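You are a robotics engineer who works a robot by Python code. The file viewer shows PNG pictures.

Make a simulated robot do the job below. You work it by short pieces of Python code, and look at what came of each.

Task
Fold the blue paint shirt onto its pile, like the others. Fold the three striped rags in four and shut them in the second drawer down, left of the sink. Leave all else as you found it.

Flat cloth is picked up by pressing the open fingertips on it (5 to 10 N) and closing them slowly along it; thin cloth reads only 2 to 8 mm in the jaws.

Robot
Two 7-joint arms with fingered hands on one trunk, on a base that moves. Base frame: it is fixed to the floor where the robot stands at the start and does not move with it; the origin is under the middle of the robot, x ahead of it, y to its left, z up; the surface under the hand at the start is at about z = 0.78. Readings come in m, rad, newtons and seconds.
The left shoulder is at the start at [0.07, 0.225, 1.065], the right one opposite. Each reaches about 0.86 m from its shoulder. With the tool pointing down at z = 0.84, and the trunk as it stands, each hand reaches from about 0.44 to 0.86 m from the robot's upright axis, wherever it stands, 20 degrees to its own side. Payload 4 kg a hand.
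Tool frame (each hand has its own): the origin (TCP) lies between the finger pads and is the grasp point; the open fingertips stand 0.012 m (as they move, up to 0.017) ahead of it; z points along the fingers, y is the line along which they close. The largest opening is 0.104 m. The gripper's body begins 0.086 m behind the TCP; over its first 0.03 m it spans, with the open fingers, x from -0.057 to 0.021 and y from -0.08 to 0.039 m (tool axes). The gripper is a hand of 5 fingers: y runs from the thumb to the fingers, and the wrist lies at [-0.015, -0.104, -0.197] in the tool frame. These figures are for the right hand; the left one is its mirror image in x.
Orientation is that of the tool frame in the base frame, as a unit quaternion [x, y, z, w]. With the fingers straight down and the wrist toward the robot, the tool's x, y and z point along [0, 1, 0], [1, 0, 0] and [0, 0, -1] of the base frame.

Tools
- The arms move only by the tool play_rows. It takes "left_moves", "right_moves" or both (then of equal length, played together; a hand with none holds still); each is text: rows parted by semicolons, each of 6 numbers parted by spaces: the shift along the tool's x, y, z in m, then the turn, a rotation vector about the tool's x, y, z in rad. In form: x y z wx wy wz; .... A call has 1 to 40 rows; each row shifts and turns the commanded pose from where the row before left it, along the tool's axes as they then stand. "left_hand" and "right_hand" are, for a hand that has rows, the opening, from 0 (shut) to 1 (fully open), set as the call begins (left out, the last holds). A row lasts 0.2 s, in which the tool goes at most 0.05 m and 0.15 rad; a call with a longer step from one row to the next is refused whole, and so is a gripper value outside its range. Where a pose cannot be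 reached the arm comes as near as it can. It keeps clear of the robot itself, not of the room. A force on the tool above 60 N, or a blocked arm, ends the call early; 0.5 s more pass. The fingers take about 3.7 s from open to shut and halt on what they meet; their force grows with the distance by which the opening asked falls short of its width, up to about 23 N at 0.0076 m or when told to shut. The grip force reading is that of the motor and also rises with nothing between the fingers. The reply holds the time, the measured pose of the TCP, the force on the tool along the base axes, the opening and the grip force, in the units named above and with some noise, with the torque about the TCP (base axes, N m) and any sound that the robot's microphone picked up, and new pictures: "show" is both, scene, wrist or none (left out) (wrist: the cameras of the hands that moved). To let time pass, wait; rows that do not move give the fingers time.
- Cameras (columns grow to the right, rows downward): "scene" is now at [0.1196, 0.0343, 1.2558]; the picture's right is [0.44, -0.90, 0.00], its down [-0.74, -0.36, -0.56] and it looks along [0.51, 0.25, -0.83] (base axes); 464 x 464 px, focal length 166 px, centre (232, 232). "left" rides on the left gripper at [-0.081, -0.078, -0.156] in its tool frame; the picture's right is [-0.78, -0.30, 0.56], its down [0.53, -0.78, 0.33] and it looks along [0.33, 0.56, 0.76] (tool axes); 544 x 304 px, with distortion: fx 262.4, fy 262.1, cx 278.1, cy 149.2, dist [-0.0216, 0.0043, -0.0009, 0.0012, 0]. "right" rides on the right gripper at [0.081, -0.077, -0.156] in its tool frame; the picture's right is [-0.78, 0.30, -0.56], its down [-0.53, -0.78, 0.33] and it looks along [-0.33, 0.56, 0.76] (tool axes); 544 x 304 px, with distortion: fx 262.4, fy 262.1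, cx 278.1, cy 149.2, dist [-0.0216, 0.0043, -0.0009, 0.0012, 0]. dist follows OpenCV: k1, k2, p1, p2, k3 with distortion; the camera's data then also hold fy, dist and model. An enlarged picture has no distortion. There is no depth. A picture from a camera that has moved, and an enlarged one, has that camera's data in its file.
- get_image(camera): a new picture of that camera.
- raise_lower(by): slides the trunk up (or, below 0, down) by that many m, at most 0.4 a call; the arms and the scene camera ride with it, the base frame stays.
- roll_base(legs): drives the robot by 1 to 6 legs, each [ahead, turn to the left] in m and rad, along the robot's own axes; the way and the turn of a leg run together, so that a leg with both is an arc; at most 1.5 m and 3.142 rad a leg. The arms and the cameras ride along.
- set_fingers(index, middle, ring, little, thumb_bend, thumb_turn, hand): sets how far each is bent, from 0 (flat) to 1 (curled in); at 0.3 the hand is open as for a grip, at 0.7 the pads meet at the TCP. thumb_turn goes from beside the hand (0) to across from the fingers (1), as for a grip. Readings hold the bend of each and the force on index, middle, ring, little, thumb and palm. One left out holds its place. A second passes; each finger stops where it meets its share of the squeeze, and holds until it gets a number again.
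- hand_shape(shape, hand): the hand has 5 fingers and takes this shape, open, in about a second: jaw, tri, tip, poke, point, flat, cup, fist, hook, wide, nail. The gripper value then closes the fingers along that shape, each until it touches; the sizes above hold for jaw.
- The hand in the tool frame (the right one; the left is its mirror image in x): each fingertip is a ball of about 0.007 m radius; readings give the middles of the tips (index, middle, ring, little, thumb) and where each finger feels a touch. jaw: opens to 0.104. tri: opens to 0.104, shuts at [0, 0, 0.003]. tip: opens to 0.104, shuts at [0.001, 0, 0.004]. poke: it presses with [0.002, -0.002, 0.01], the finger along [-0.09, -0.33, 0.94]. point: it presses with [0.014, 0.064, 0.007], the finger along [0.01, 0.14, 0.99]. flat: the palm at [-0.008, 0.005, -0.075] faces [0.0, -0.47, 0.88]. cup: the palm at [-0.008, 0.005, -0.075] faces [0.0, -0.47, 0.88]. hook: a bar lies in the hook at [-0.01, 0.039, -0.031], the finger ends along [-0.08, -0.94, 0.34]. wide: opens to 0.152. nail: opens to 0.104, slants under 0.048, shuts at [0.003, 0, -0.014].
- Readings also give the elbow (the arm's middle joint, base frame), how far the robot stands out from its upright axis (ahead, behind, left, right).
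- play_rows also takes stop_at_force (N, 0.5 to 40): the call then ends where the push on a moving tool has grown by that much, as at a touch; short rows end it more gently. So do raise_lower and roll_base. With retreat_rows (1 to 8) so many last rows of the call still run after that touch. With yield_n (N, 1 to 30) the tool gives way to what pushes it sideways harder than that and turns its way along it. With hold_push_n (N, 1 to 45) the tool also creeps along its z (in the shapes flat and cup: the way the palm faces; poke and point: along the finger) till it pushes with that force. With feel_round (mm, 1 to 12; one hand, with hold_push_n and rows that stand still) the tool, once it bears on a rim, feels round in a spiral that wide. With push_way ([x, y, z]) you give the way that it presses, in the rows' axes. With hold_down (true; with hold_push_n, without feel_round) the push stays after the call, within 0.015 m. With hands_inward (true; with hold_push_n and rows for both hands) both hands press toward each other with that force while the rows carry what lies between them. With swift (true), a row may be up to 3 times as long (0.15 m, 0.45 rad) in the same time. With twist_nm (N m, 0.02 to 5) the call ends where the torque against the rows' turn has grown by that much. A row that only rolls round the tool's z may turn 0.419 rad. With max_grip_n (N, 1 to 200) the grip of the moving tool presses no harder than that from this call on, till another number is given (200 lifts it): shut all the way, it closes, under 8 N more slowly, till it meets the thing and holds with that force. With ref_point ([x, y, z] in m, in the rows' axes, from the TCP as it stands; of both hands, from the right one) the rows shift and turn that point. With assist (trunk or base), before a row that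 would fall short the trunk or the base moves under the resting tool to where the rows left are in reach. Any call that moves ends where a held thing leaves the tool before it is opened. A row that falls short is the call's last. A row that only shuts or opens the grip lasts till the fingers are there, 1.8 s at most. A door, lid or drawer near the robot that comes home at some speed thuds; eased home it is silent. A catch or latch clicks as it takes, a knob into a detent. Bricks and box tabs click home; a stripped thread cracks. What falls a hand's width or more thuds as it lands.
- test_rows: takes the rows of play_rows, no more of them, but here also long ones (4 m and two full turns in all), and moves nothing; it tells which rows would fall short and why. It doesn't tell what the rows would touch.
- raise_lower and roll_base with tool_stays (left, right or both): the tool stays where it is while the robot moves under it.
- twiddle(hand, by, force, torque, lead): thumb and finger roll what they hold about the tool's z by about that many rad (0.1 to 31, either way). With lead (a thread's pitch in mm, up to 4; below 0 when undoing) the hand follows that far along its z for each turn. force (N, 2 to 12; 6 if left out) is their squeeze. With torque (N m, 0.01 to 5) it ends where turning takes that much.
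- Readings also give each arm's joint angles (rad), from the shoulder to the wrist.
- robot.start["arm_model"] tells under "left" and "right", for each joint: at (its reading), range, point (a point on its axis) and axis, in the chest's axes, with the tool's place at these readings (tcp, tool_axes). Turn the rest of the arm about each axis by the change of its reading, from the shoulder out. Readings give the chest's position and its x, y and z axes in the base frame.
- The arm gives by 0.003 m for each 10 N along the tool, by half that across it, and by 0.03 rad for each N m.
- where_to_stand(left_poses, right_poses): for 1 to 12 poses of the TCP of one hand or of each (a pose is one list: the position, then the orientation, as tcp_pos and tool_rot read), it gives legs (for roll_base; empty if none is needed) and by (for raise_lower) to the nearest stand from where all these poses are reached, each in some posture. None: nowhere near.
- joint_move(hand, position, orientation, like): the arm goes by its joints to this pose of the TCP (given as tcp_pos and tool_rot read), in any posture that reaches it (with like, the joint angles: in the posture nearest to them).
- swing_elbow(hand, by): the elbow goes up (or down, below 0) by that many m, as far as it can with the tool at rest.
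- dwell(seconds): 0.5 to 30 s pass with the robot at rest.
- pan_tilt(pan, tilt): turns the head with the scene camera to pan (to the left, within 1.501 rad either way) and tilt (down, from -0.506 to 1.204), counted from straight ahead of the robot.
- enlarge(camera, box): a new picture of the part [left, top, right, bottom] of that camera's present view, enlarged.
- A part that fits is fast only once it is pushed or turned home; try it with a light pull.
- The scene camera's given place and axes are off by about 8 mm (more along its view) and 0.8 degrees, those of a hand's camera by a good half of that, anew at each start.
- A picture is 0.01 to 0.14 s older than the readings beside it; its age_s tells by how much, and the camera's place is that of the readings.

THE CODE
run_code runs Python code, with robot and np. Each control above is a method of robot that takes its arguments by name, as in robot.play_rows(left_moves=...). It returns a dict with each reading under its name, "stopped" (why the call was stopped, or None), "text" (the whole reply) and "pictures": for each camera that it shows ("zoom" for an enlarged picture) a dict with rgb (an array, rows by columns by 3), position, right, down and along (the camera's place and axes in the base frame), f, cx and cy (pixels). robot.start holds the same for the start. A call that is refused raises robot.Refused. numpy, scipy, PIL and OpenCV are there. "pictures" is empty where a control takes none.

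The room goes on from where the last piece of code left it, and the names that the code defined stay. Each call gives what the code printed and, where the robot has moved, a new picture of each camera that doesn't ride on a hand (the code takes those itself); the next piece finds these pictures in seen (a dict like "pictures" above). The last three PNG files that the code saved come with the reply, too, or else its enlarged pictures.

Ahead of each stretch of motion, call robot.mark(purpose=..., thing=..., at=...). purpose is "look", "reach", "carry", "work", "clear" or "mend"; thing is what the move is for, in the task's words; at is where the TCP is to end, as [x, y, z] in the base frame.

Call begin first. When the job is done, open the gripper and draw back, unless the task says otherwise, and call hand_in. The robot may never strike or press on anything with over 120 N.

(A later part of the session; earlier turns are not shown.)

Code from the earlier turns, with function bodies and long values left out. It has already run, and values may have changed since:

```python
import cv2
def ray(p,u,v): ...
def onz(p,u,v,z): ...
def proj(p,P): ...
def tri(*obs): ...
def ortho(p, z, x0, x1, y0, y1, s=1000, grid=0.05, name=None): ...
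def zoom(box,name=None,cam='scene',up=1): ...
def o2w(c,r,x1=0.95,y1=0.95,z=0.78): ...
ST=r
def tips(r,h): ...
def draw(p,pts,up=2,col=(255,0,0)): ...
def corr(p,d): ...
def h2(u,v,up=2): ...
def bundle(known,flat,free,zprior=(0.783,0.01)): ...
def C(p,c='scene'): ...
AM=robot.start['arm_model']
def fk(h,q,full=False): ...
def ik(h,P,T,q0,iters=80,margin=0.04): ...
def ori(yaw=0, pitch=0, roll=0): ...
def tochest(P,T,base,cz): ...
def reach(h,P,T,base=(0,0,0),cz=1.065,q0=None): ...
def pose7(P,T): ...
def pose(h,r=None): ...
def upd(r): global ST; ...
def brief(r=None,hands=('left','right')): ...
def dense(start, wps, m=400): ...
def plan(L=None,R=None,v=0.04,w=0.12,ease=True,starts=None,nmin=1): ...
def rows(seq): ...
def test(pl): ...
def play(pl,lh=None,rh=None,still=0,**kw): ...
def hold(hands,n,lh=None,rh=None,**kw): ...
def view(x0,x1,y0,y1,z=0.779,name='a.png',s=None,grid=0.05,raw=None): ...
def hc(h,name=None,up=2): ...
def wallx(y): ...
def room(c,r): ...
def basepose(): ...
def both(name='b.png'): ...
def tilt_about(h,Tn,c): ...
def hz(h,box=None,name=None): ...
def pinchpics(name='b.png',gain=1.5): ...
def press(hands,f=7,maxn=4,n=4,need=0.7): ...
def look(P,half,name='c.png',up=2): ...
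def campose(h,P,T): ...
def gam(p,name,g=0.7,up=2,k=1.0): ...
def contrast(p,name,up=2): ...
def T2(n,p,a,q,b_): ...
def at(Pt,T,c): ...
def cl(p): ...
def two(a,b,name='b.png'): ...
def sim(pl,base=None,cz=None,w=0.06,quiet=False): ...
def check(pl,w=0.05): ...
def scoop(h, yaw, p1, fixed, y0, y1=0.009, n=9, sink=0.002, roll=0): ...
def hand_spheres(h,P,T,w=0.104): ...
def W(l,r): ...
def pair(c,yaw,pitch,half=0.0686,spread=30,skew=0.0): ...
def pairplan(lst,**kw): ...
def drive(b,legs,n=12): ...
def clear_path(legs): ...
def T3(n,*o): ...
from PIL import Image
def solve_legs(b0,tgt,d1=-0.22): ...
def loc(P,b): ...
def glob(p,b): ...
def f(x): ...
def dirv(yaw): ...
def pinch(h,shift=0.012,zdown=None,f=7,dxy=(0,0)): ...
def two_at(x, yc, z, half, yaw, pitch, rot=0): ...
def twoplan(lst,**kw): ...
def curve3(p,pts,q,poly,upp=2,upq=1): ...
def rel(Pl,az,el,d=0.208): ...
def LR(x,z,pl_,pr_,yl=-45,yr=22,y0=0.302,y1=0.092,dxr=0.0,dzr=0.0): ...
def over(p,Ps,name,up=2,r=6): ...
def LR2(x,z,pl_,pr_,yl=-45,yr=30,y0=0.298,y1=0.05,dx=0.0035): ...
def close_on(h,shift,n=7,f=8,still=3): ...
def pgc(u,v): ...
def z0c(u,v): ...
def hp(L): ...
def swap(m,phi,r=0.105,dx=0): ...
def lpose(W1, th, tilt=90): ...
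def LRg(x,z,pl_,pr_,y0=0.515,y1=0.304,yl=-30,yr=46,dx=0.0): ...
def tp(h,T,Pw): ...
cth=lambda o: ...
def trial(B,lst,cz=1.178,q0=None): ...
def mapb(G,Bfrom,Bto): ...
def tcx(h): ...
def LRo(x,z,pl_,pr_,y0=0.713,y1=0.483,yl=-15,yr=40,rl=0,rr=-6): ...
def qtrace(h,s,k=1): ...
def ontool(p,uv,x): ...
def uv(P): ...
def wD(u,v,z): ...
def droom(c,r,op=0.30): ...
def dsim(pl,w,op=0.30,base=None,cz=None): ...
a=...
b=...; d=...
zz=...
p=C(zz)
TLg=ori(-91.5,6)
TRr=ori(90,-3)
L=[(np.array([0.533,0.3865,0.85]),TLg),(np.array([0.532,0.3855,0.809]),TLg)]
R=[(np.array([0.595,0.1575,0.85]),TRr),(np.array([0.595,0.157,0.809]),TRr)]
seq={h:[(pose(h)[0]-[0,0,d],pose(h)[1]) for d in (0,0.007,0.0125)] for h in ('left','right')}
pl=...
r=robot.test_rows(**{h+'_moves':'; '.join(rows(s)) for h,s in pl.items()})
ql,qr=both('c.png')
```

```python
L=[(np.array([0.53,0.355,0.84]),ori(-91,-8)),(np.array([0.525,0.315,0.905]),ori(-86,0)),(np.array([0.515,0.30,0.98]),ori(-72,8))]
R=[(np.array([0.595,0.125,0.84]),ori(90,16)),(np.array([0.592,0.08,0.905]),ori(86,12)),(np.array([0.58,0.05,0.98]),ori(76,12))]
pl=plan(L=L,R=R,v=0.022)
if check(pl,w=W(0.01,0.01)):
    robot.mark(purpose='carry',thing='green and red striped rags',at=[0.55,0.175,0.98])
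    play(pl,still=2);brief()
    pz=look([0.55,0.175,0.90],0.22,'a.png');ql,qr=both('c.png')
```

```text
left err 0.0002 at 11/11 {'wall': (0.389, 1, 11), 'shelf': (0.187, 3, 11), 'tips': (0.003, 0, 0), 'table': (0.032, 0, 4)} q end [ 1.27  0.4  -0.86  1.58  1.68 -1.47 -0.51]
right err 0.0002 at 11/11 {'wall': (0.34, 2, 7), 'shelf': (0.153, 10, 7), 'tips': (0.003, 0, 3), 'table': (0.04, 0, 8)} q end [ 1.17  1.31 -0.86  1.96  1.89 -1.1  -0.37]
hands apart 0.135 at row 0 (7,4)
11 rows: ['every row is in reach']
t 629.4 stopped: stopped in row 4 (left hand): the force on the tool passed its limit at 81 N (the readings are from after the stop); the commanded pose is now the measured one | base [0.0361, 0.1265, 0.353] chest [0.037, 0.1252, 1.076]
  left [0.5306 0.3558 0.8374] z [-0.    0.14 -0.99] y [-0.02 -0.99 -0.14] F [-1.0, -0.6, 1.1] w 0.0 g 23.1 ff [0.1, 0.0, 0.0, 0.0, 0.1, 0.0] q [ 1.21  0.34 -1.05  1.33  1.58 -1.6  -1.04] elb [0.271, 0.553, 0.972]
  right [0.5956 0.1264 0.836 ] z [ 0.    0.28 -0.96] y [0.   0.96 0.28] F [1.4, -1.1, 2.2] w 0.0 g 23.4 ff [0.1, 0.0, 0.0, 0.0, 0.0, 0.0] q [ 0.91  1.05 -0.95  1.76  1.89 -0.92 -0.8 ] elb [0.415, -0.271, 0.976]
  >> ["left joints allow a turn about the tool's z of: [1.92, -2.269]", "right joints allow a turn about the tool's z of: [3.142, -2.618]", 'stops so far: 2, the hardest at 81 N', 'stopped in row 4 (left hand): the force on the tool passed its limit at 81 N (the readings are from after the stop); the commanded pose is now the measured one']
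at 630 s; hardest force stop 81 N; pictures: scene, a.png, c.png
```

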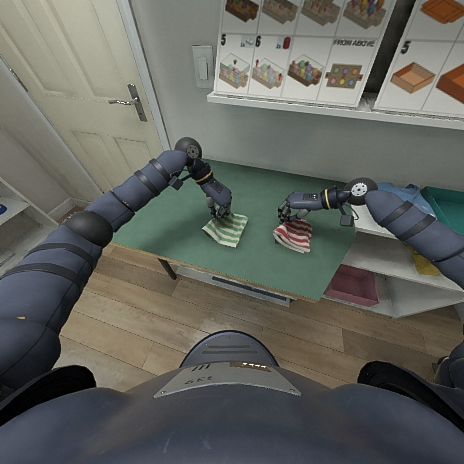

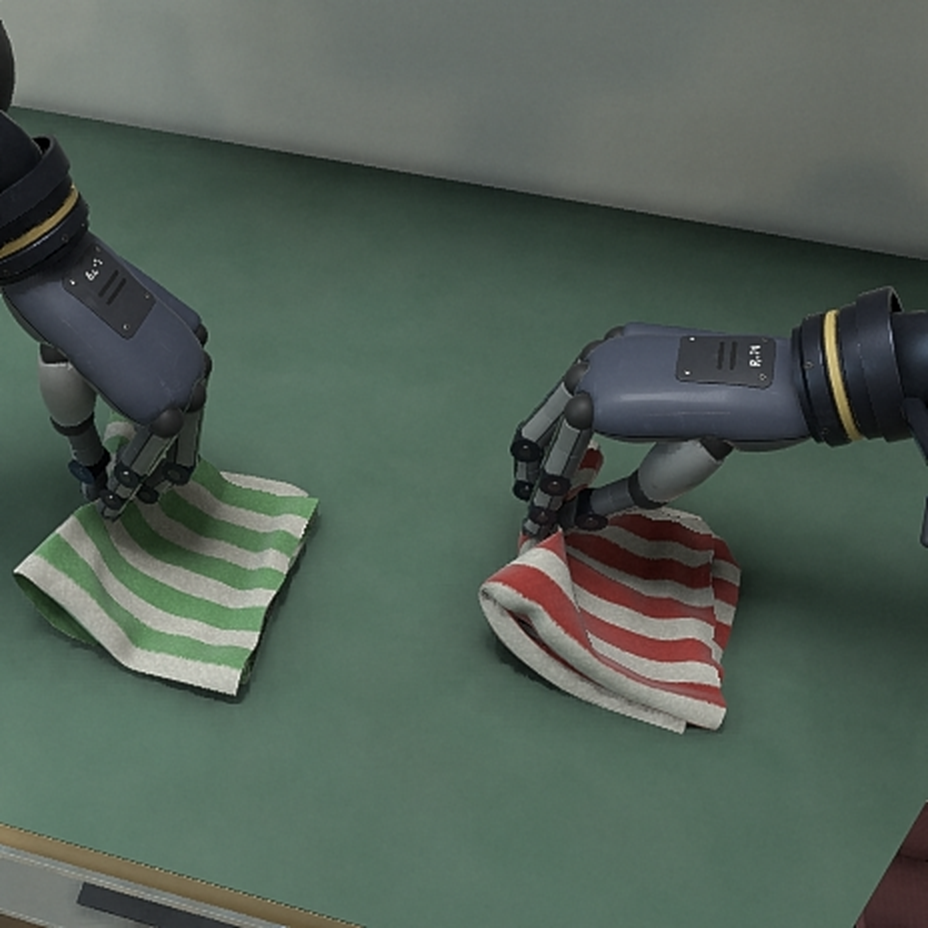

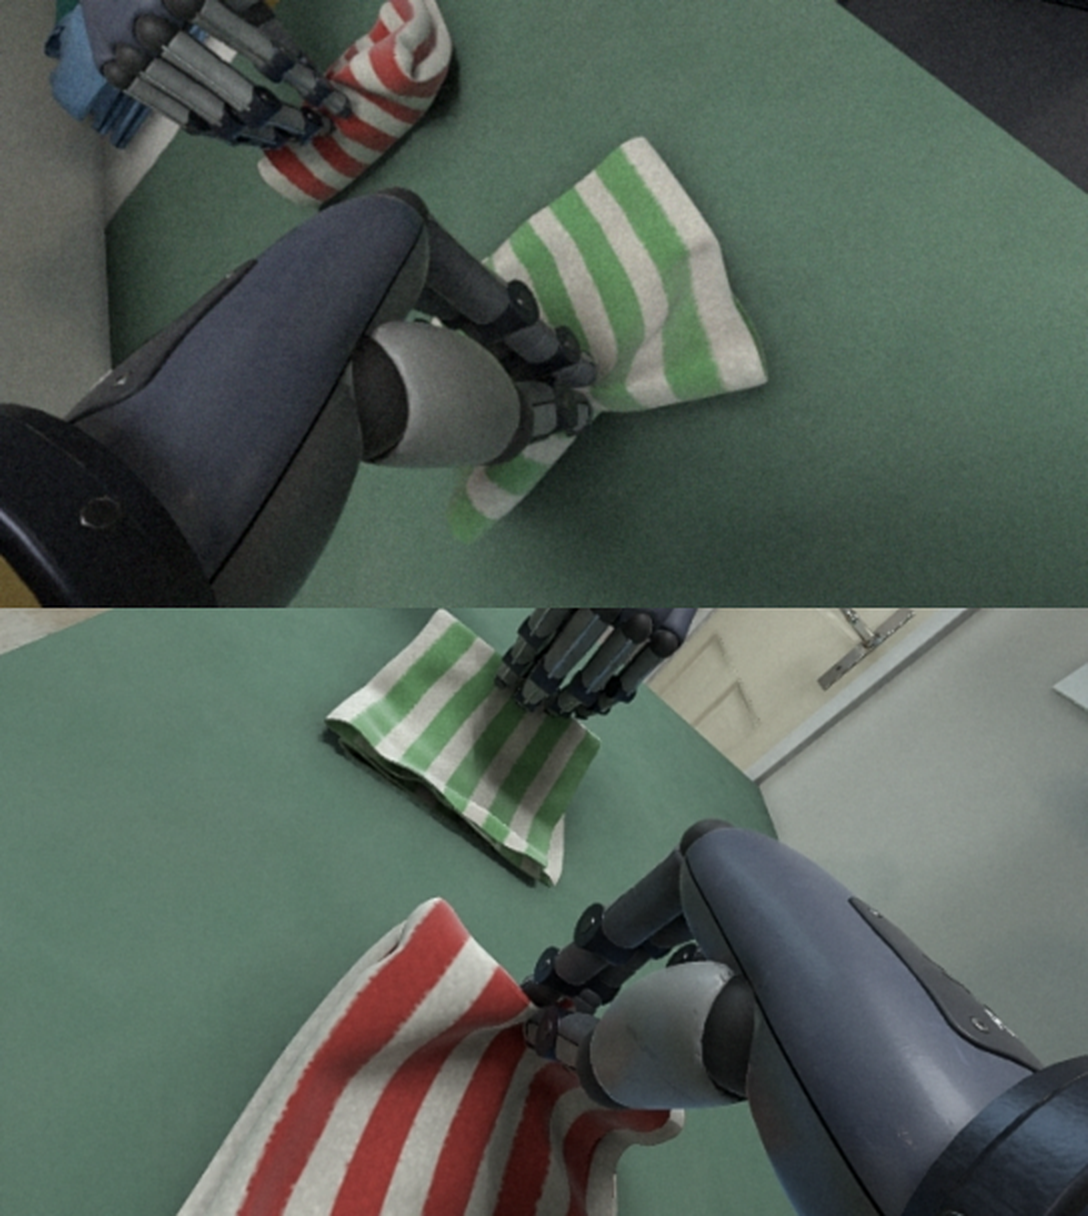

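```python
print(ST['text'])
pz=look([0.45,0.44,0.96],0.17,'a.png')
pz2=look([0.53,0.356,0.835],0.06,'b.png')
zl=hz('left',[200,130,340,275]);zr=hz('right',[220,0,330,90])
Image.fromarray(np.vstack([zl['rgb'],zr['rgb']])).resize((1088,1228),Image.LANCZOS).save('c.png')
```

```text
clock: 629.4
left_tcp_pos: [0.5306, 0.3558, 0.8374]
left_tool_rot: [0.997, -0.008, -0.001, -0.071]
left_force: [-1.0, -0.6, 1.1]
left_wrist_torque: [0.14, 0.04, -0.05]
left_gripper_width: 0.0
left_gripper_force: 23.1
left_shape: jaw
left_bend: [0.68, 0.69, 0.72, 0.72, 0.7, 1.0]
left_finger forces: [0.1, 0.0, 0.0, 0.0, 0.1, 0.0]
left_fingertips: [[-0.0078, 0.0042, 0.0046], [0.0098, 0.0069, 0.0047], [0.0271, 0.0001, 0.0004], [0.0429, 0.0011, -0.0117], [0.001, -0.0075, 0.0043]]
left_joint angles: [1.206, 0.344, -1.049, 1.33, 1.576, -1.602, -1.038]
left_elbow: [0.271, 0.553, 0.972]
right_tcp_pos: [0.5956, 0.1264, 0.836]
right_tool_rot: [0.001, 0.99, 0.142, 0.0]
right_force: [1.4, -1.1, 2.2]
right_wrist_torque: [-0.24, 0.1, 0.2]
right_gripper_width: 0.0
right_gripper_force: 23.4
right_shape: jaw
right_bend: [0.68, 0.7, 0.72, 0.72, 0.7, 1.0]
right_finger forces: [0.1, 0.0, 0.0, 0.0, 0.0, 0.0]
right_fingertips: [[0.0053, 0.005, 0.0051], [-0.0113, 0.0059, 0.005], [-0.028, -0.0003, 0.0013], [-0.043, 0.0021, -0.0124], [-0.0006, -0.0046, 0.0034]]
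right_joint angles: [0.911, 1.051, -0.949, 1.765, 1.887, -0.923, -0.801]
right_elbow: [0.415, -0.271, 0.976]
left joints allow a turn about the tool's z of: [1.92, -2.269]
right joints allow a turn about the tool's z of: [3.142, -2.618]
trunk travel left (down, up): [-0.571, 0.369]
robot x, y, heading: [0.0361, 0.1265, 0.353]
stands out: [0.64, 0.27, 0.4, 0.58]
chest position: [0.037, 0.1252, 1.076]
chest axes: [[0.9376, 0.3478, -0.0013], [-0.3478, 0.9376, 0.0], [0.0012, 0.0004, 1.0]]
head pan, tilt: [-0.002, 0.92]
stops so far: 2, the hardest at 81 N
stopped in row 4 (left hand): the force on the tool passed its limit at 81 N (the readings are from after the stop); the commanded pose is now the measured one
at 635 s; pictures: a.png, b.png, c.png
```

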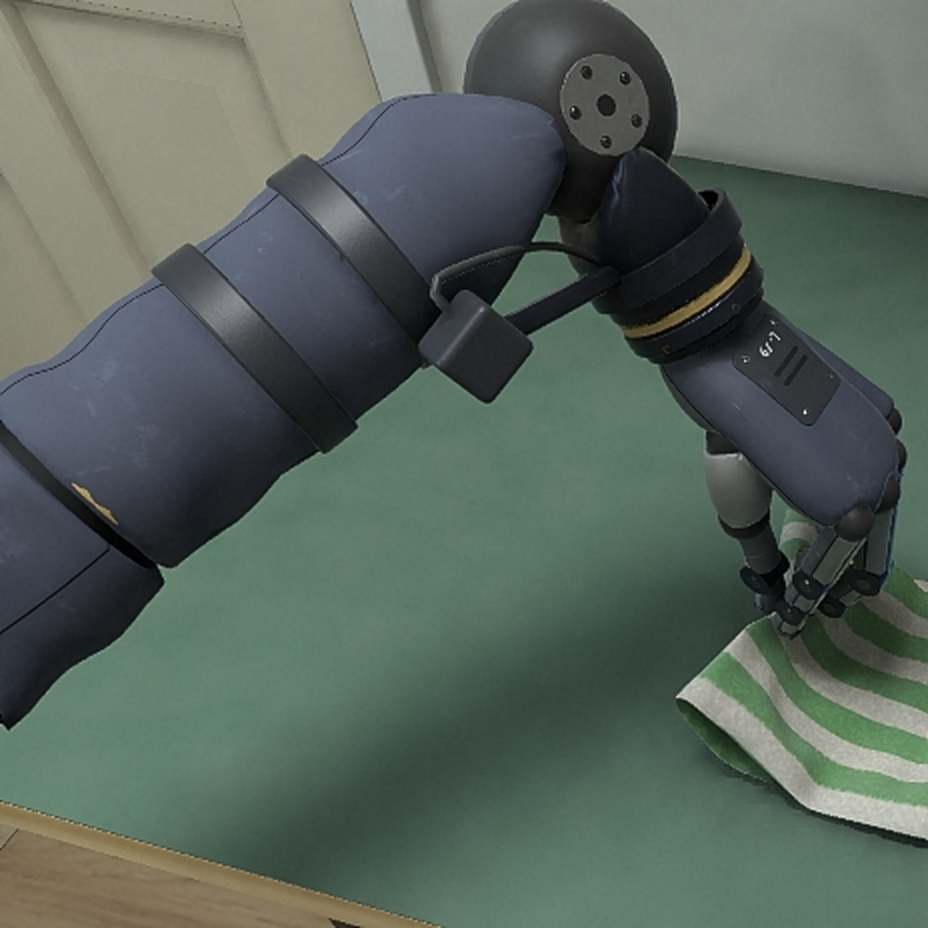

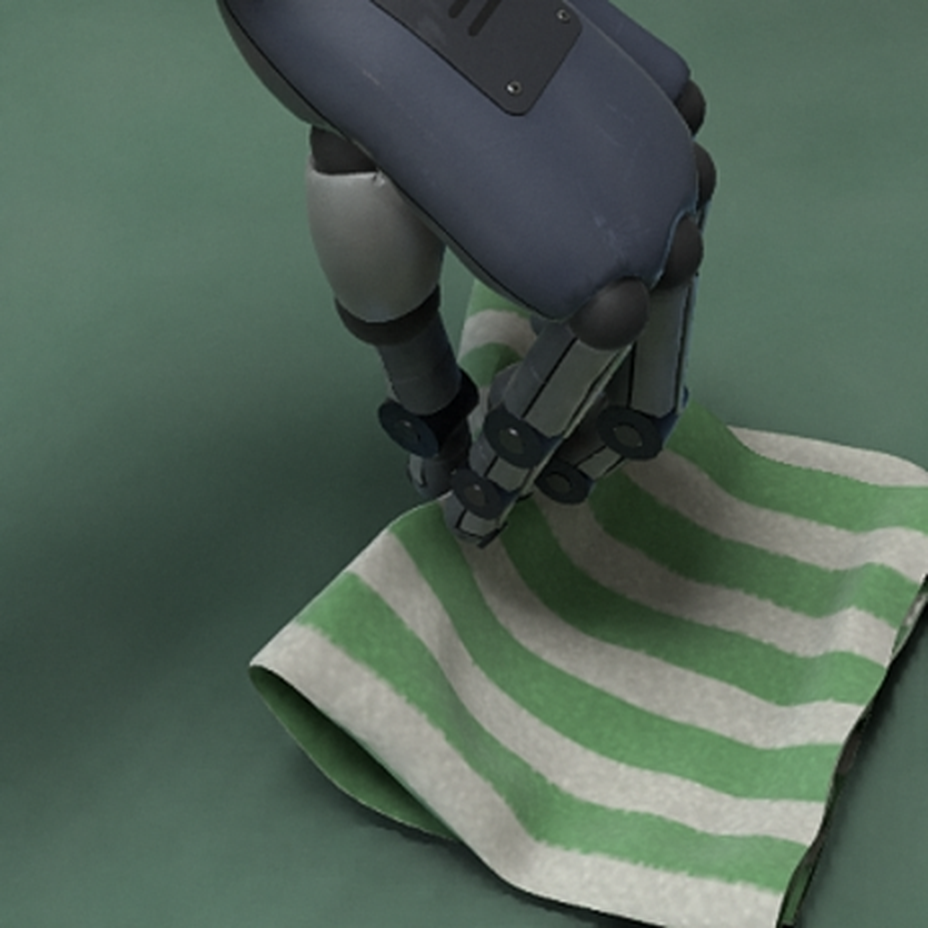

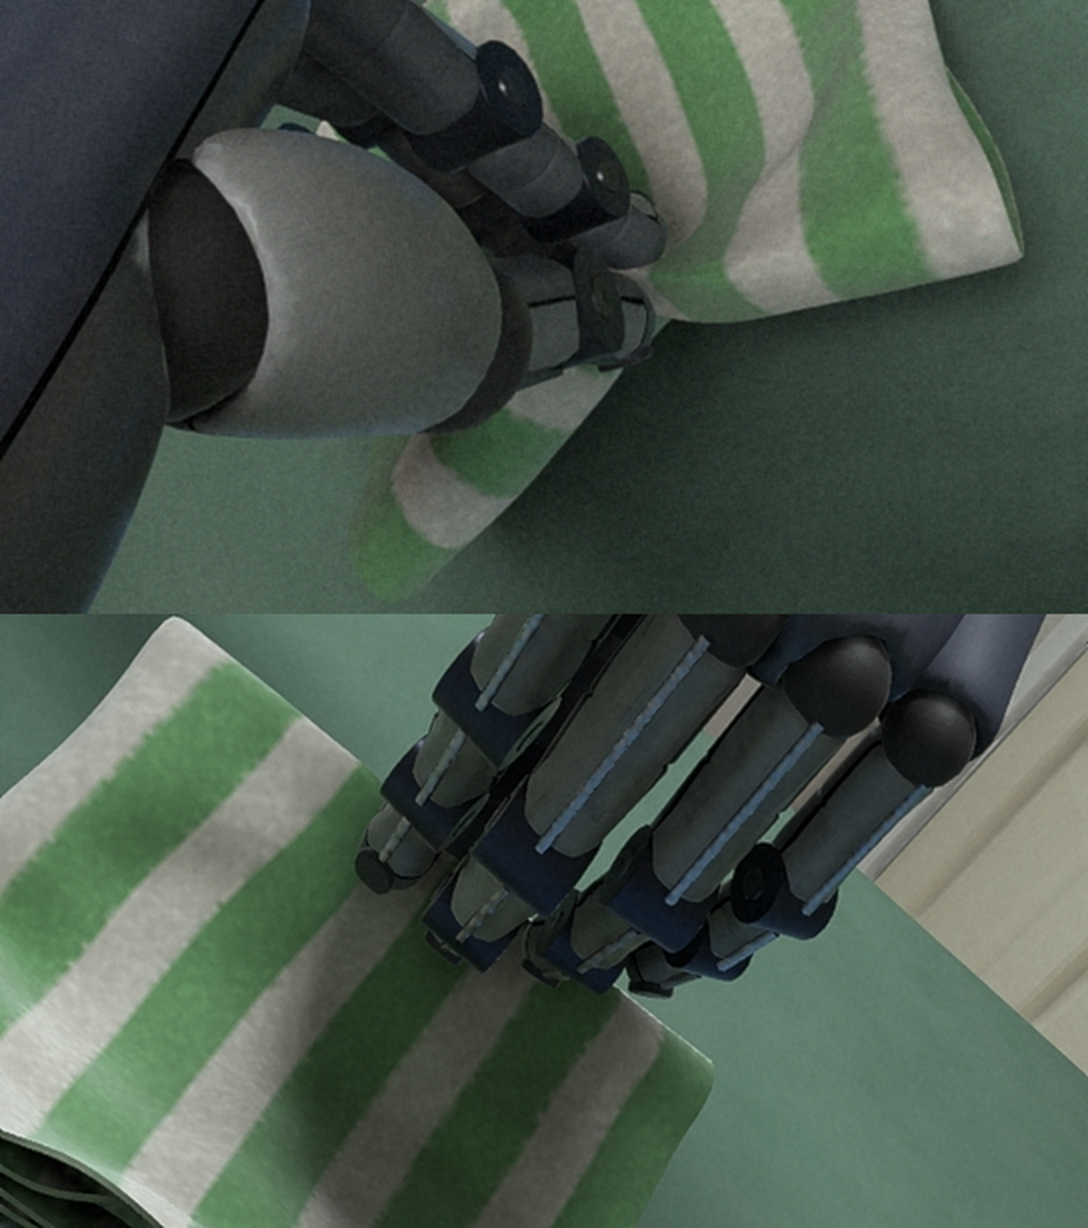

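```python
def camgap(h,q):
    P,T,pts=fk(h,np.array(q),True)
    c=P+T@np.array([-0.081 if h=='left' else 0.081,-0.078,-0.156]);a,b=pts[3],pts[5];t=np.clip((c-a)@(b-a)/((b-a)@(b-a)),0,1)
    return round(float(np.linalg.norm(c-a-t*(b-a))),4),round(float((1-t)*np.linalg.norm(b-a)),3)
for nm,q in (('travel',[1.35,0.39,-0.92,1.21,1.81,-1.72,-1.07]),('down',[1.09,0.4,-0.97,1.18,1.73,-1.55,-1.31]),('closed',[1.17,0.35,-1.1,1.31,1.51,-1.56,-1.09]),('now',ST['left_joint angles']),('end',[1.27,0.4,-0.86,1.58,1.68,-1.47,-0.51])): print(nm,camgap('left',q))
print('right',[camgap('right',q) for q in ([1.2,0.66,-1.09,1.79,1.38,-1.5,-0.16],[1.39,0.82,-1.09,1.68,1.71,-1.38,-0.39],ST['right_joint angles'])])
print(AM['left']['range'] if 'range' in AM['left'] else AM['left'].keys())
a=robot.get_image(camera='left')['pictures']['left']['rgb'].astype(float);b=robot.get_image(camera='left')['pictures']['left']['rgb'].astype(float)
d=cv2.GaussianBlur(np.abs(cv2.GaussianBlur(a,(5,5),1.5)-cv2.GaussianBlur(b,(5,5),1.5)).sum(2),(5,5),1);print(d.max());Image.fromarray(np.clip(d*6,0,255).astype(np.uint8)).resize((1088,608)).save('b.png')
```

```text
Traceback (most recent call last):
  File "code251", line 5, in <module>
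    for nm,q in (('travel',[1.35,0.39,-0.92,1.21,1.81,-1.72,-1.07]),('down',[1.09,0.4,-0.97,1.18,1.73,-1.55,-1.31]),('closed',[1.17,0.35,-1.1,1.31,1.51,-1.56,-1.09]),('now',ST['left_joint angles']),('end',[1.27,0.4,-0.86,1.58,1.68,-1.47,-0.51])): print(nm,camgap('left',q))
                                                                                                                                                                                                                                                                ~~~~~~^^^^^^^^^^
  File "code251", line 2, in camgap
    P,T,pts=fk(h,np.array(q),True)
    ^^^^^^^
ValueError: too many values to unpack (expected 3)
at 635 s; pictures: none, as the robot has not moved
```

```python
def camgap(h,q):
    o=fk(h,np.array(q),True);P,T,pts=o[0],o[1],o[2]
    c=P+T@np.array([-0.081 if h=='left' else 0.081,-0.078,-0.156]);a,b=pts[3],pts[5];t=np.clip((c-a)@(b-a)/((b-a)@(b-a)),0,1)
    return round(float(np.linalg.norm(c-a-t*(b-a))),4),round(float((1-t)*np.linalg.norm(b-a)),3)
for nm,q in (('travel',[1.35,0.39,-0.92,1.21,1.81,-1.72,-1.07]),('down',[1.09,0.4,-0.97,1.18,1.73,-1.55,-1.31]),('closed',[1.17,0.35,-1.1,1.31,1.51,-1.56,-1.09]),('now',ST['left_joint angles']),('end',[1.27,0.4,-0.86,1.58,1.68,-1.47,-0.51])): print(nm,camgap('left',q))
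print('right',[camgap('right',q) for q in ([1.2,0.66,-1.09,1.79,1.38,-1.5,-0.16],[1.39,0.82,-1.09,1.68,1.71,-1.38,-0.39],ST['right_joint angles'])])
print(AM['left']['range'] if 'range' in AM['left'] else AM['left'].keys())
a=robot.get_image(camera='left')['pictures']['left']['rgb'].astype(float);b=robot.get_image(camera='left')['pictures']['left']['rgb'].astype(float)
d=cv2.GaussianBlur(np.abs(cv2.GaussianBlur(a,(5,5),1.5)-cv2.GaussianBlur(b,(5,5),1.5)).sum(2),(5,5),1);print(d.max());Image.fromarray(np.clip(d*6,0,255).astype(np.uint8)).resize((1088,608)).save('b.png')
```

```text
travel (0.0503, 0.095)
down (0.0521, 0.094)
closed (0.0614, 0.089)
now (0.061, 0.089)
end (0.0952, 0.05)
right [(0.1059, 0.021), (0.1017, 0.036), (0.1027, 0.033)]
[[-1.15192, 2.96706], [-0.40143, 2.56563], [-2.56563, 2.56563], [0.03491, 2.51327], [-2.86234, 2.86234], [-2.00713, 2.00713], [-3.00197, 3.00197]]
34.81092944597615
at 639 s; pictures: b.png
```

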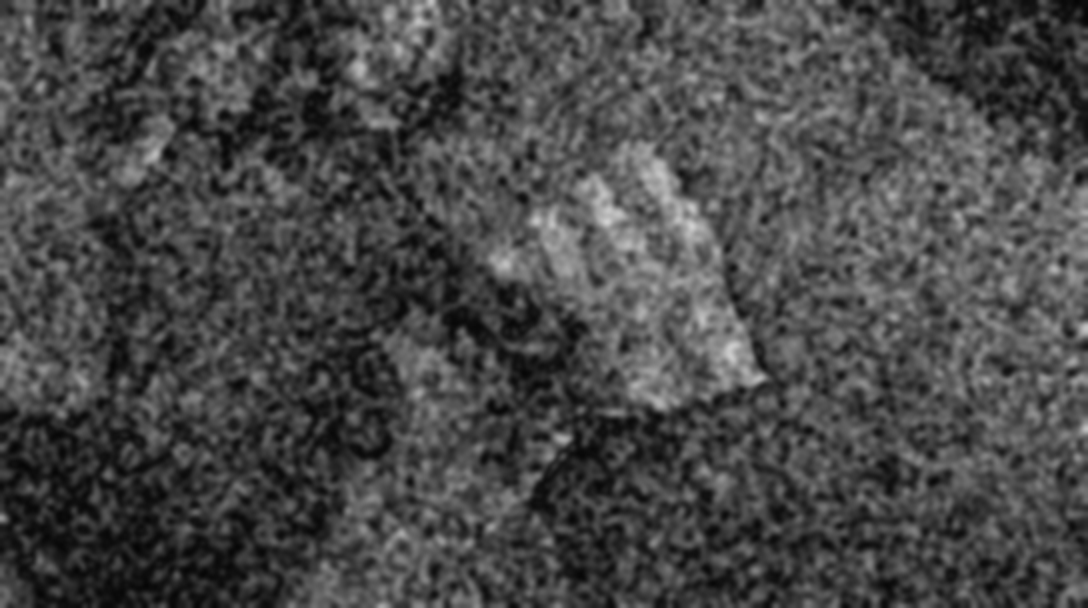

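```python
r=robot.get_image(camera='left');print([k for k in r.keys()])
out=[]
for i in range(12):
    r=robot.get_image(camera='left')
    if 'left_force' in r: out.append([r['clock'],*r['left_force'],*r['right_force'],r['left_gripper_force'],*r['left_fingertips'][4]])
print(np.array(out))
pz2=look([0.53,0.356,0.835],0.06,'b.png');zl=hz('left',[200,130,340,275]);Image.fromarray(zl['rgb']).resize((1088,614),Image.LANCZOS).save('c.png')
print(T2('far corner',pz2,(478,283),zl,(385,595)),T2('near corner',pz2,(250,662),zl,(1022,257)))
```

```text
['stopped', 'text', 'taken', 'pictures']
[]
far corner [0.5977 0.3832 0.8281] 0.0003
near corner [0.4716 0.3852 0.8232] 0.0006
[0.5977 0.3832 0.8281] [0.4716 0.3852 0.8232]
at 643 s; pictures: b.png, c.png
```

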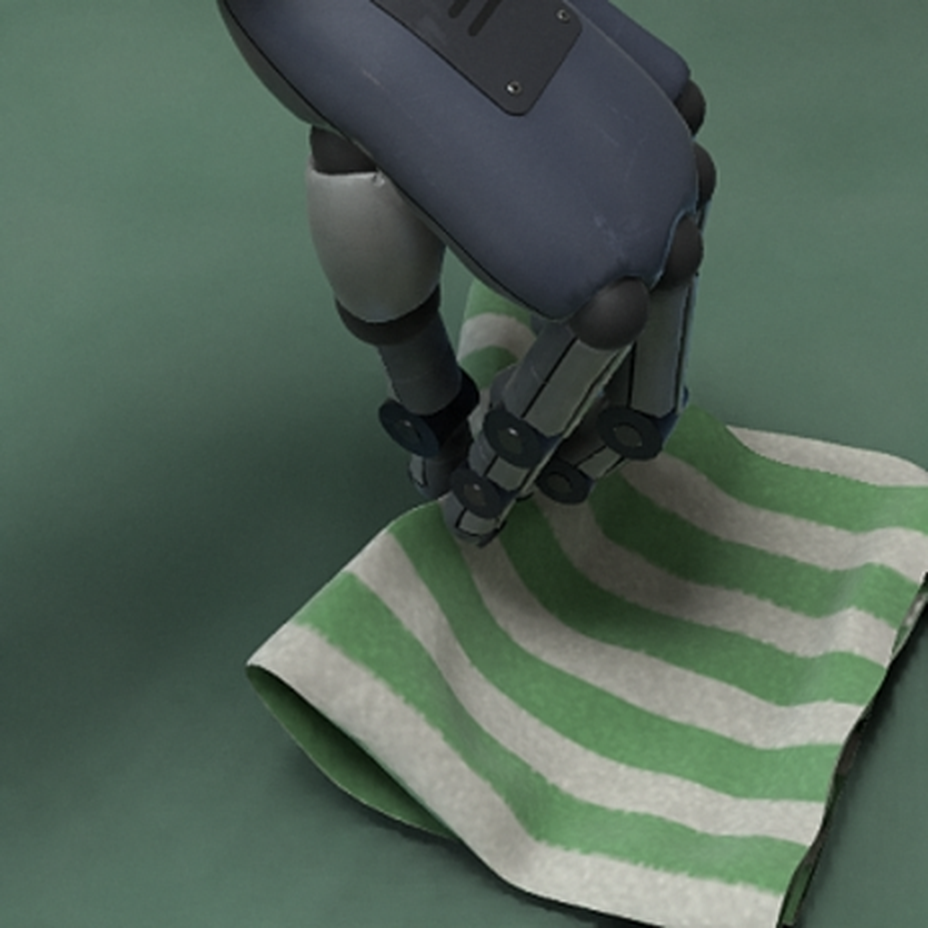

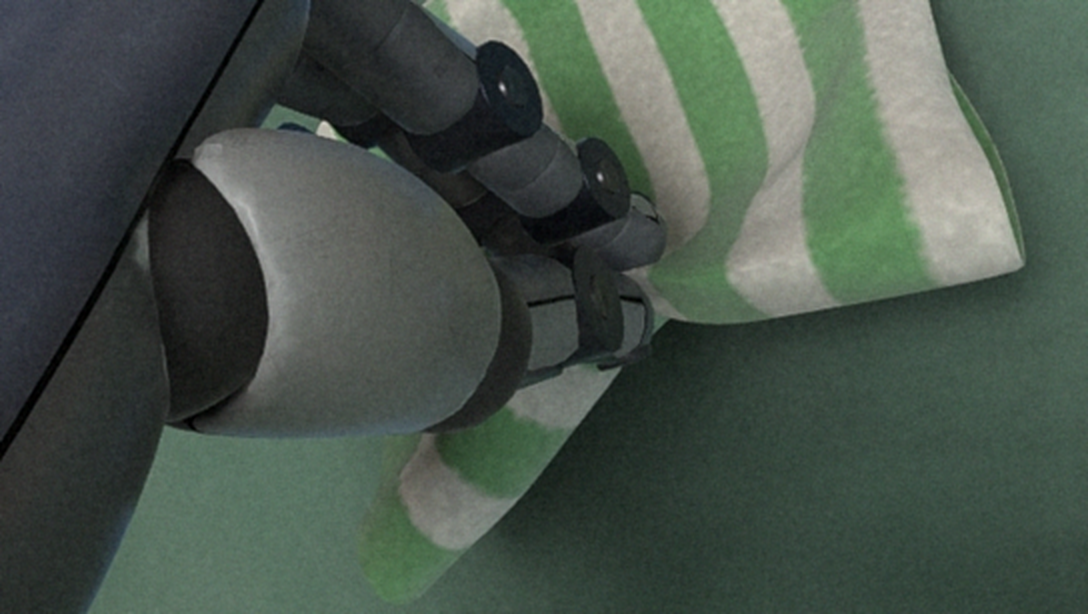

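```python
def bright(a,g=0.55): return (255*(a/255.0)**g).astype(np.uint8)
zl=hz('left',[250,170,320,225]);zr=hz('right',[245,170,315,225])
Image.fromarray(bright(np.vstack([zl['rgb'],zr['rgb']]))).resize((1088,1228),Image.LANCZOS).save('c.png')
pz2=look([0.53,0.356,0.84],0.03);im=bright(pz2['rgb'])[130:330,130:330];Image.fromarray(im).resize((900,900),Image.LANCZOS).save('b.png')
```

```text
at 648 s; pictures: c.png, b.png
```

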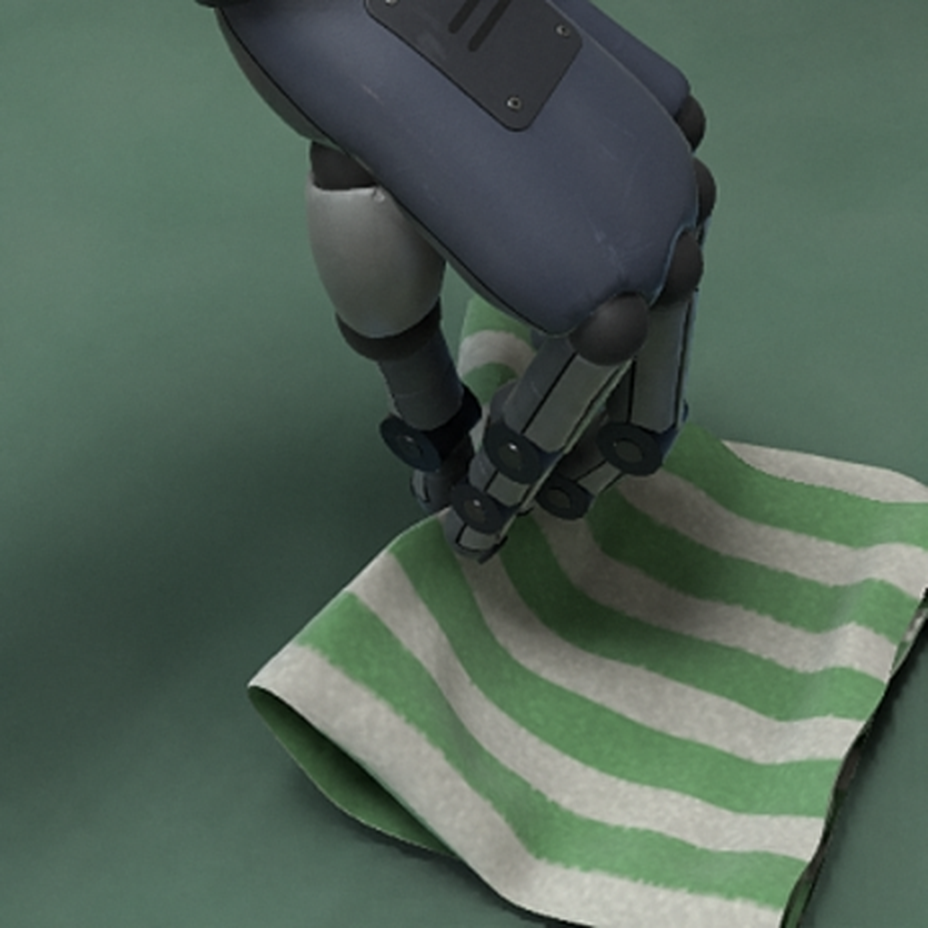

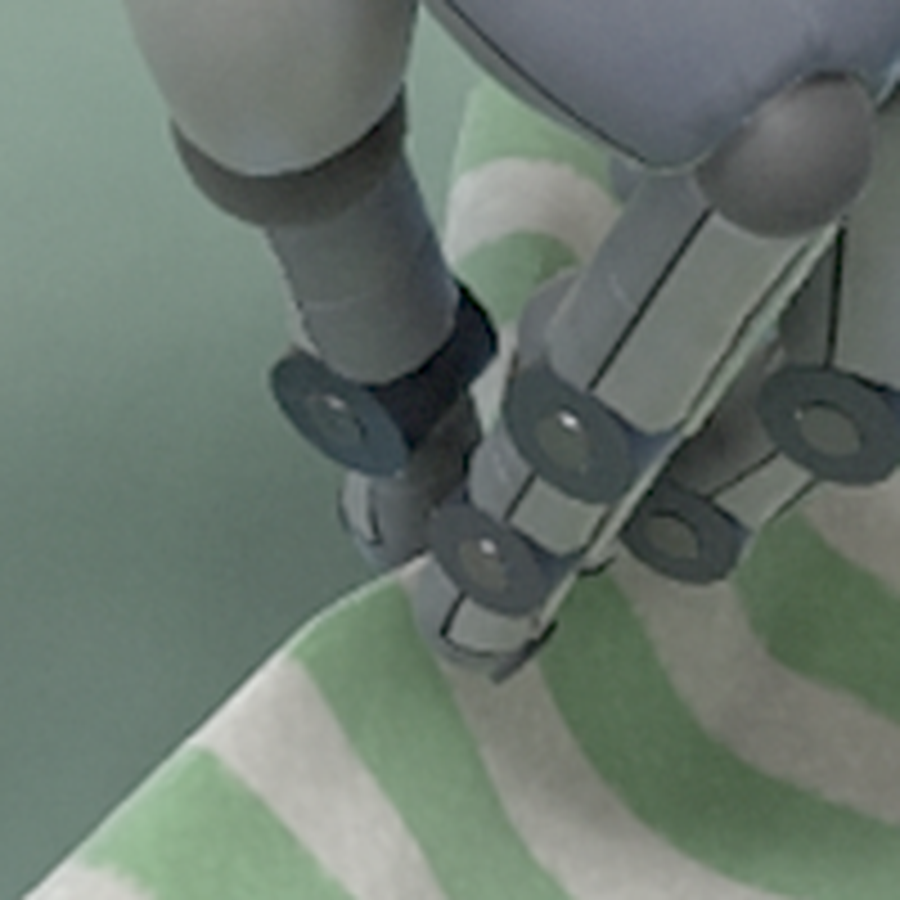

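View c.png

```text
The path c.png is not an absolute path, it should start with `/`. Maybe you meant /c.png?
```

```python
Image.fromarray(bright(np.vstack([zl['rgb'],zr['rgb']]))).resize((1088,1228),Image.LANCZOS).save('d.png')
```

```text
at 648 s; pictures: d.png
```

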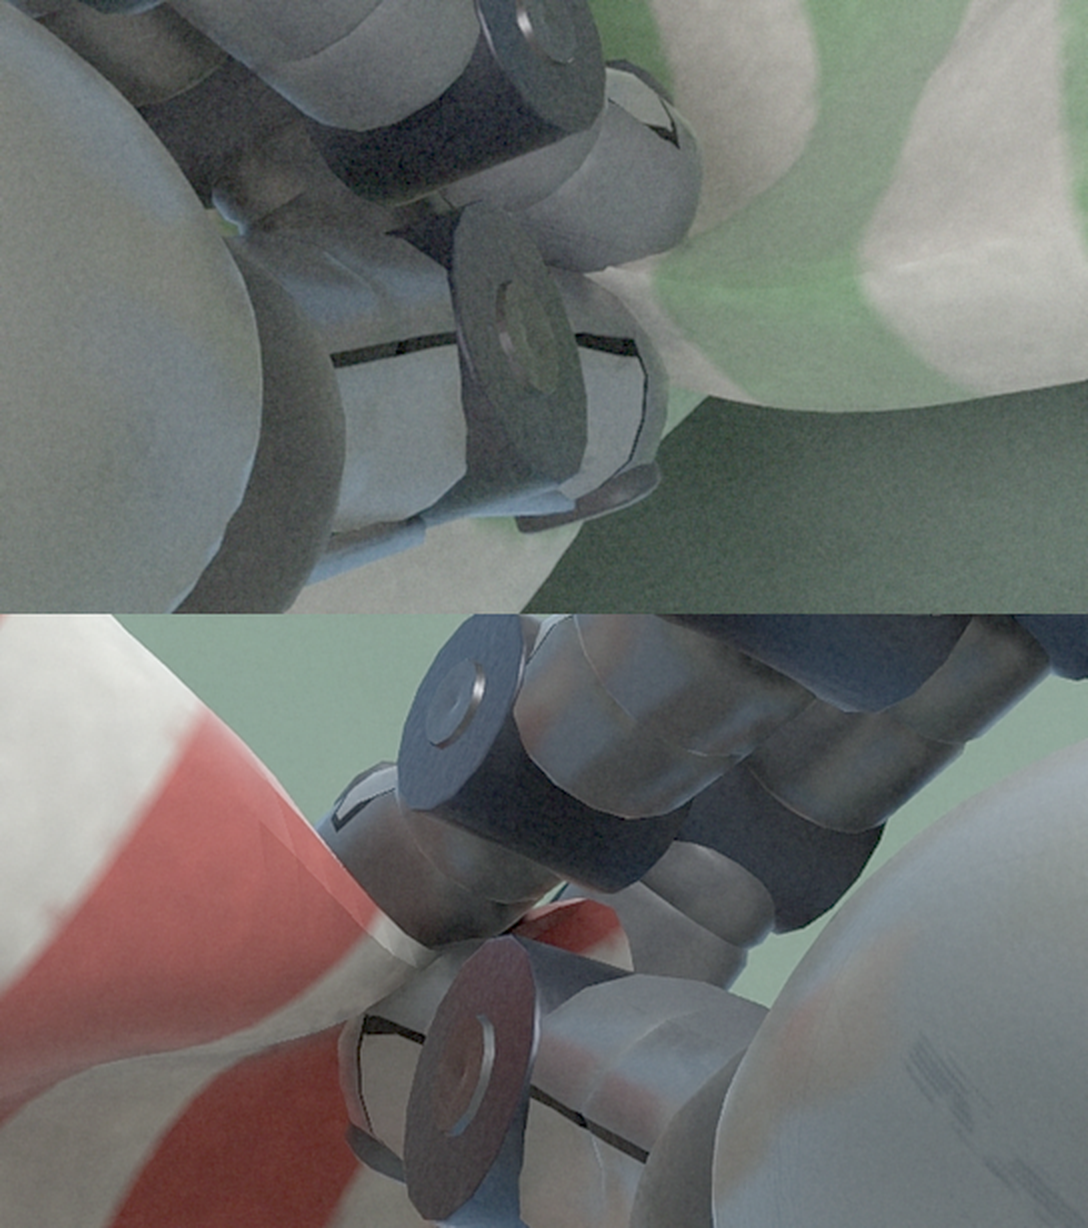

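```python
robot.mark(purpose='mend',thing='green striped rag',at=[0.531,0.379,0.812])
pl=plan(L=[(np.array([0.531,0.366,0.815]),ori(-91,-2)),(np.array([0.531,0.369,0.808]),ori(-91,2))],v=0.012)
play(pl,max_grip_n=12);brief(hands=('left',))
P,T=pose('left');s=[(P,T)];n=7
for k in range(1,n+1):
    a=k/n;s.append((P+np.array([0,0.010*a,0.006*a]),ori(-91,2+3*a)))
play({'left':s},lh=0.43,still=1);brief(hands=('left',));print(tips(ST,'left')[[0,1,4]])
pz=look([0.535,0.34,0.80],0.11,'a.png');ql,qr=both('c.png')
```

```text
t 649.0 stopped: None | base [0.0361, 0.1265, 0.353] chest [0.0361, 0.1246, 1.076]
  left [0.5306 0.3688 0.8086] z [-0.   -0.04 -1.  ] y [-0.02 -1.    0.04] F [-1.0, -0.9, 1.8] w 0.0 g 11.9 ff [0.0, 0.0, 0.1, 0.1, 0.0, 0.0] q [ 1.11  0.38 -0.97  1.25  1.67 -1.55 -1.2 ] elb [0.252, 0.56, 0.946]
  >> ["left joints allow a turn about the tool's z of: [1.745, -4.014]", 'stops so far: 2, the hardest at 81 N']
t 650.8 stopped: None | base [0.0361, 0.1265, 0.353] chest [0.036, 0.1248, 1.076]
  left [0.5306 0.3786 0.8149] z [-0.   -0.09 -1.  ] y [-0.02 -1.    0.09] F [-0.1, -1.3, -0.1] w 0.0432 g 0.0 ff [0.0, 0.0, 0.0, 0.0, 0.1, 0.0] q [ 1.1   0.4  -0.94  1.22  1.71 -1.57 -1.24] elb [0.249, 0.564, 0.946]
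  >> ["left joints allow a turn about the tool's z of: [1.745, -4.014]", 'stops so far: 2, the hardest at 81 N']
[[0.5244 0.349  0.8139]
 [0.5414 0.3489 0.8128]
 [0.5314 0.4089 0.8088]]
at 651 s; pictures: scene, a.png, c.png
```

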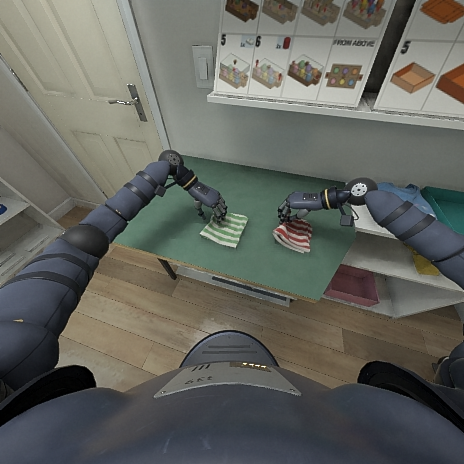

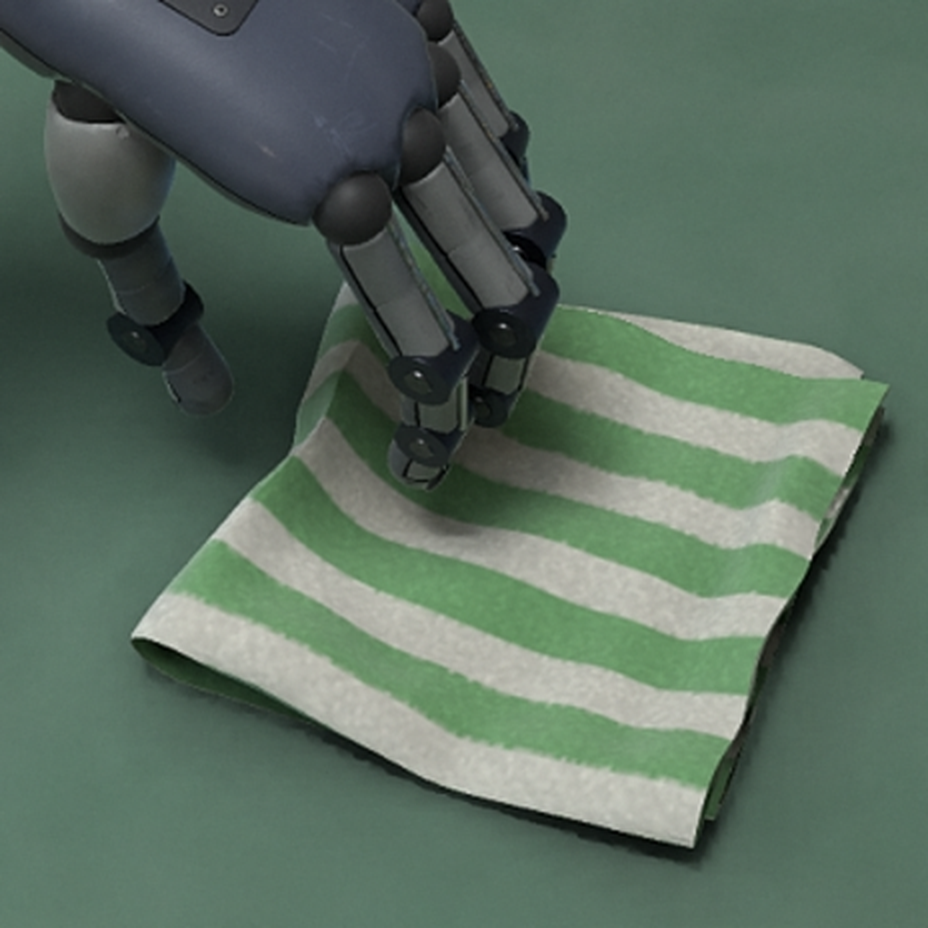

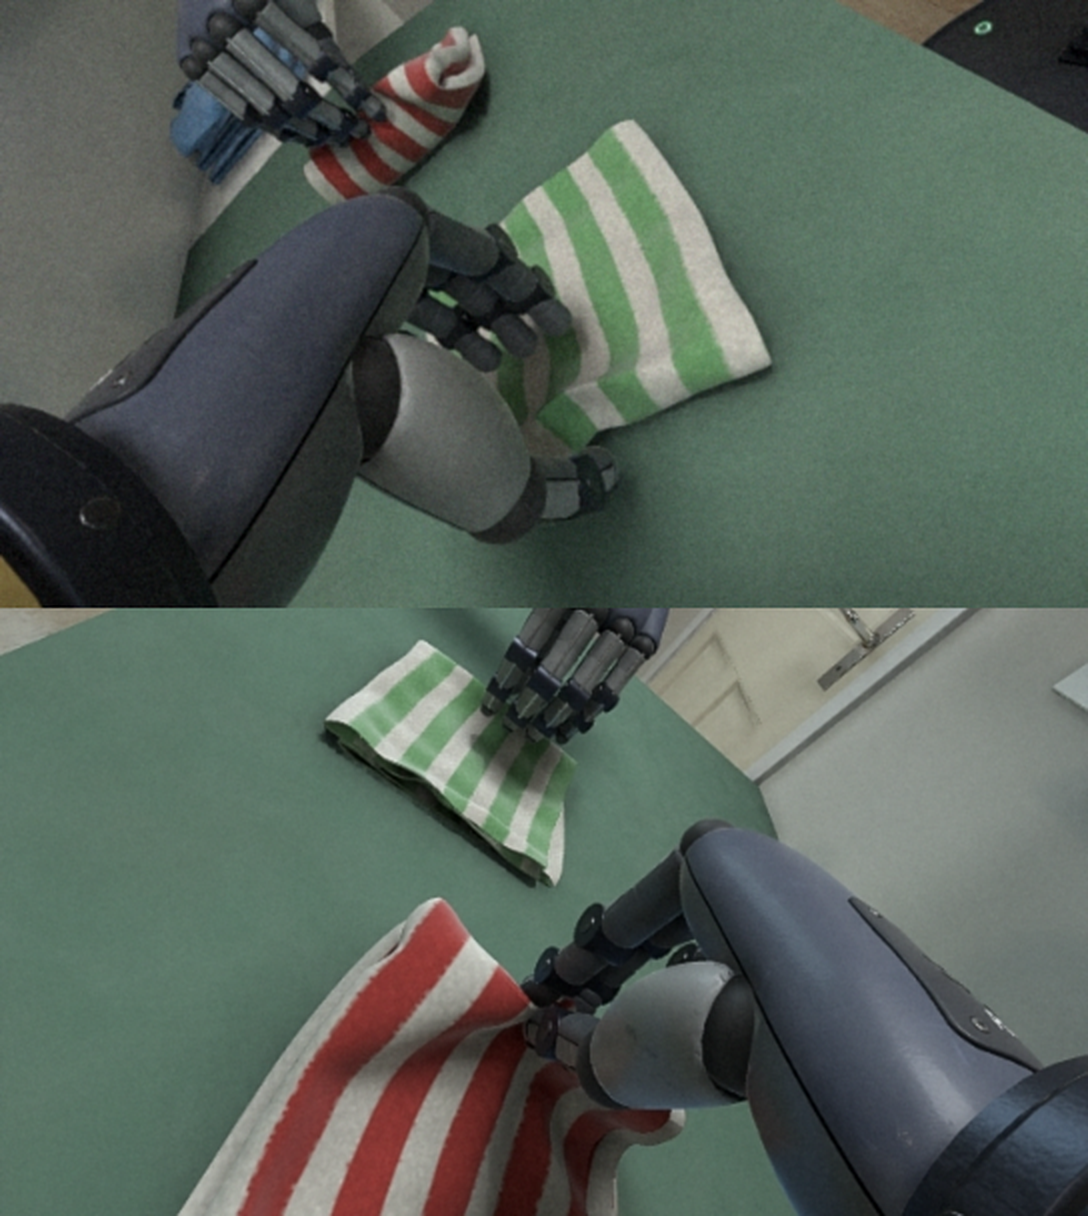

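```python
TLg=ori(-91,4)
pl=plan(L=[(np.array([0.531,0.3715,0.806]),TLg),(np.array([0.531,0.3705,0.7975]),TLg)],v=0.008)
play(pl,max_grip_n=16)
press(['left'],f=7,maxn=2,n=3);brief(hands=('left',));print(tips(ST,'left')[[0,1,4]])
close_on('left',0.021,n=8,f=7,still=2)
pz=look([0.535,0.34,0.80],0.09,'a.png');zl=hz('left',[215,135,345,255]);Image.fromarray(bright(zl['rgb'],0.7)).resize((1088,614),Image.LANCZOS).save('b.png')
```

```text
t 653.8 stopped: None | base [0.0361, 0.1265, 0.353] chest [0.0353, 0.1245, 1.076]
  left [0.5312 0.3707 0.7943] z [ 0.01 -0.07 -1.  ] y [-0.02 -1.    0.07] F [-1.3, 0.1, 7.5] w 0.0437 g 0.0 ff [0.0, 0.0, 0.1, 0.0, 5.8, 0.0] q [ 1.07  0.38 -0.96  1.22  1.67 -1.54 -1.25] elb [0.248, 0.558, 0.937]
  >> ["left joints allow a turn about the tool's z of: [1.745, -4.014]", 'stops so far: 2, the hardest at 81 N']
[[0.525  0.3411 0.7926]
 [0.5421 0.3411 0.7916]
 [0.532  0.401  0.7886]]
t 656.1 stopped: None | base [0.0361, 0.1265, 0.353] chest [0.0357, 0.1248, 1.076]
  left [0.5315 0.35   0.7944] z [ 0.   -0.07 -1.  ] y [-0.02 -1.    0.07] F [0.6, 1.9, 7.3] w 0.0 g 16.1 ff [0.0, 0.1, 0.1, 0.0, 0.2, 0.0] q [ 1.07  0.35 -0.97  1.25  1.66 -1.52 -1.2 ] elb [0.253, 0.551, 0.934]
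  >> ["left joints allow a turn about the tool's z of: [1.92, -3.84]", 'stops so far: 2, the hardest at 81 N']
[[-0.009, -0.0012, 0.0027], [0.0108, 0.0005, 0.0044], [0.0266, -0.0003, 0.0002], [0.0437, 0.0018, -0.0126], [0.0003, -0.0148, 0.0041]] [0.71, 0.72, 0.72, 0.72, 0.67, 1.0]
at 656 s; pictures: scene, a.png, b.png
```

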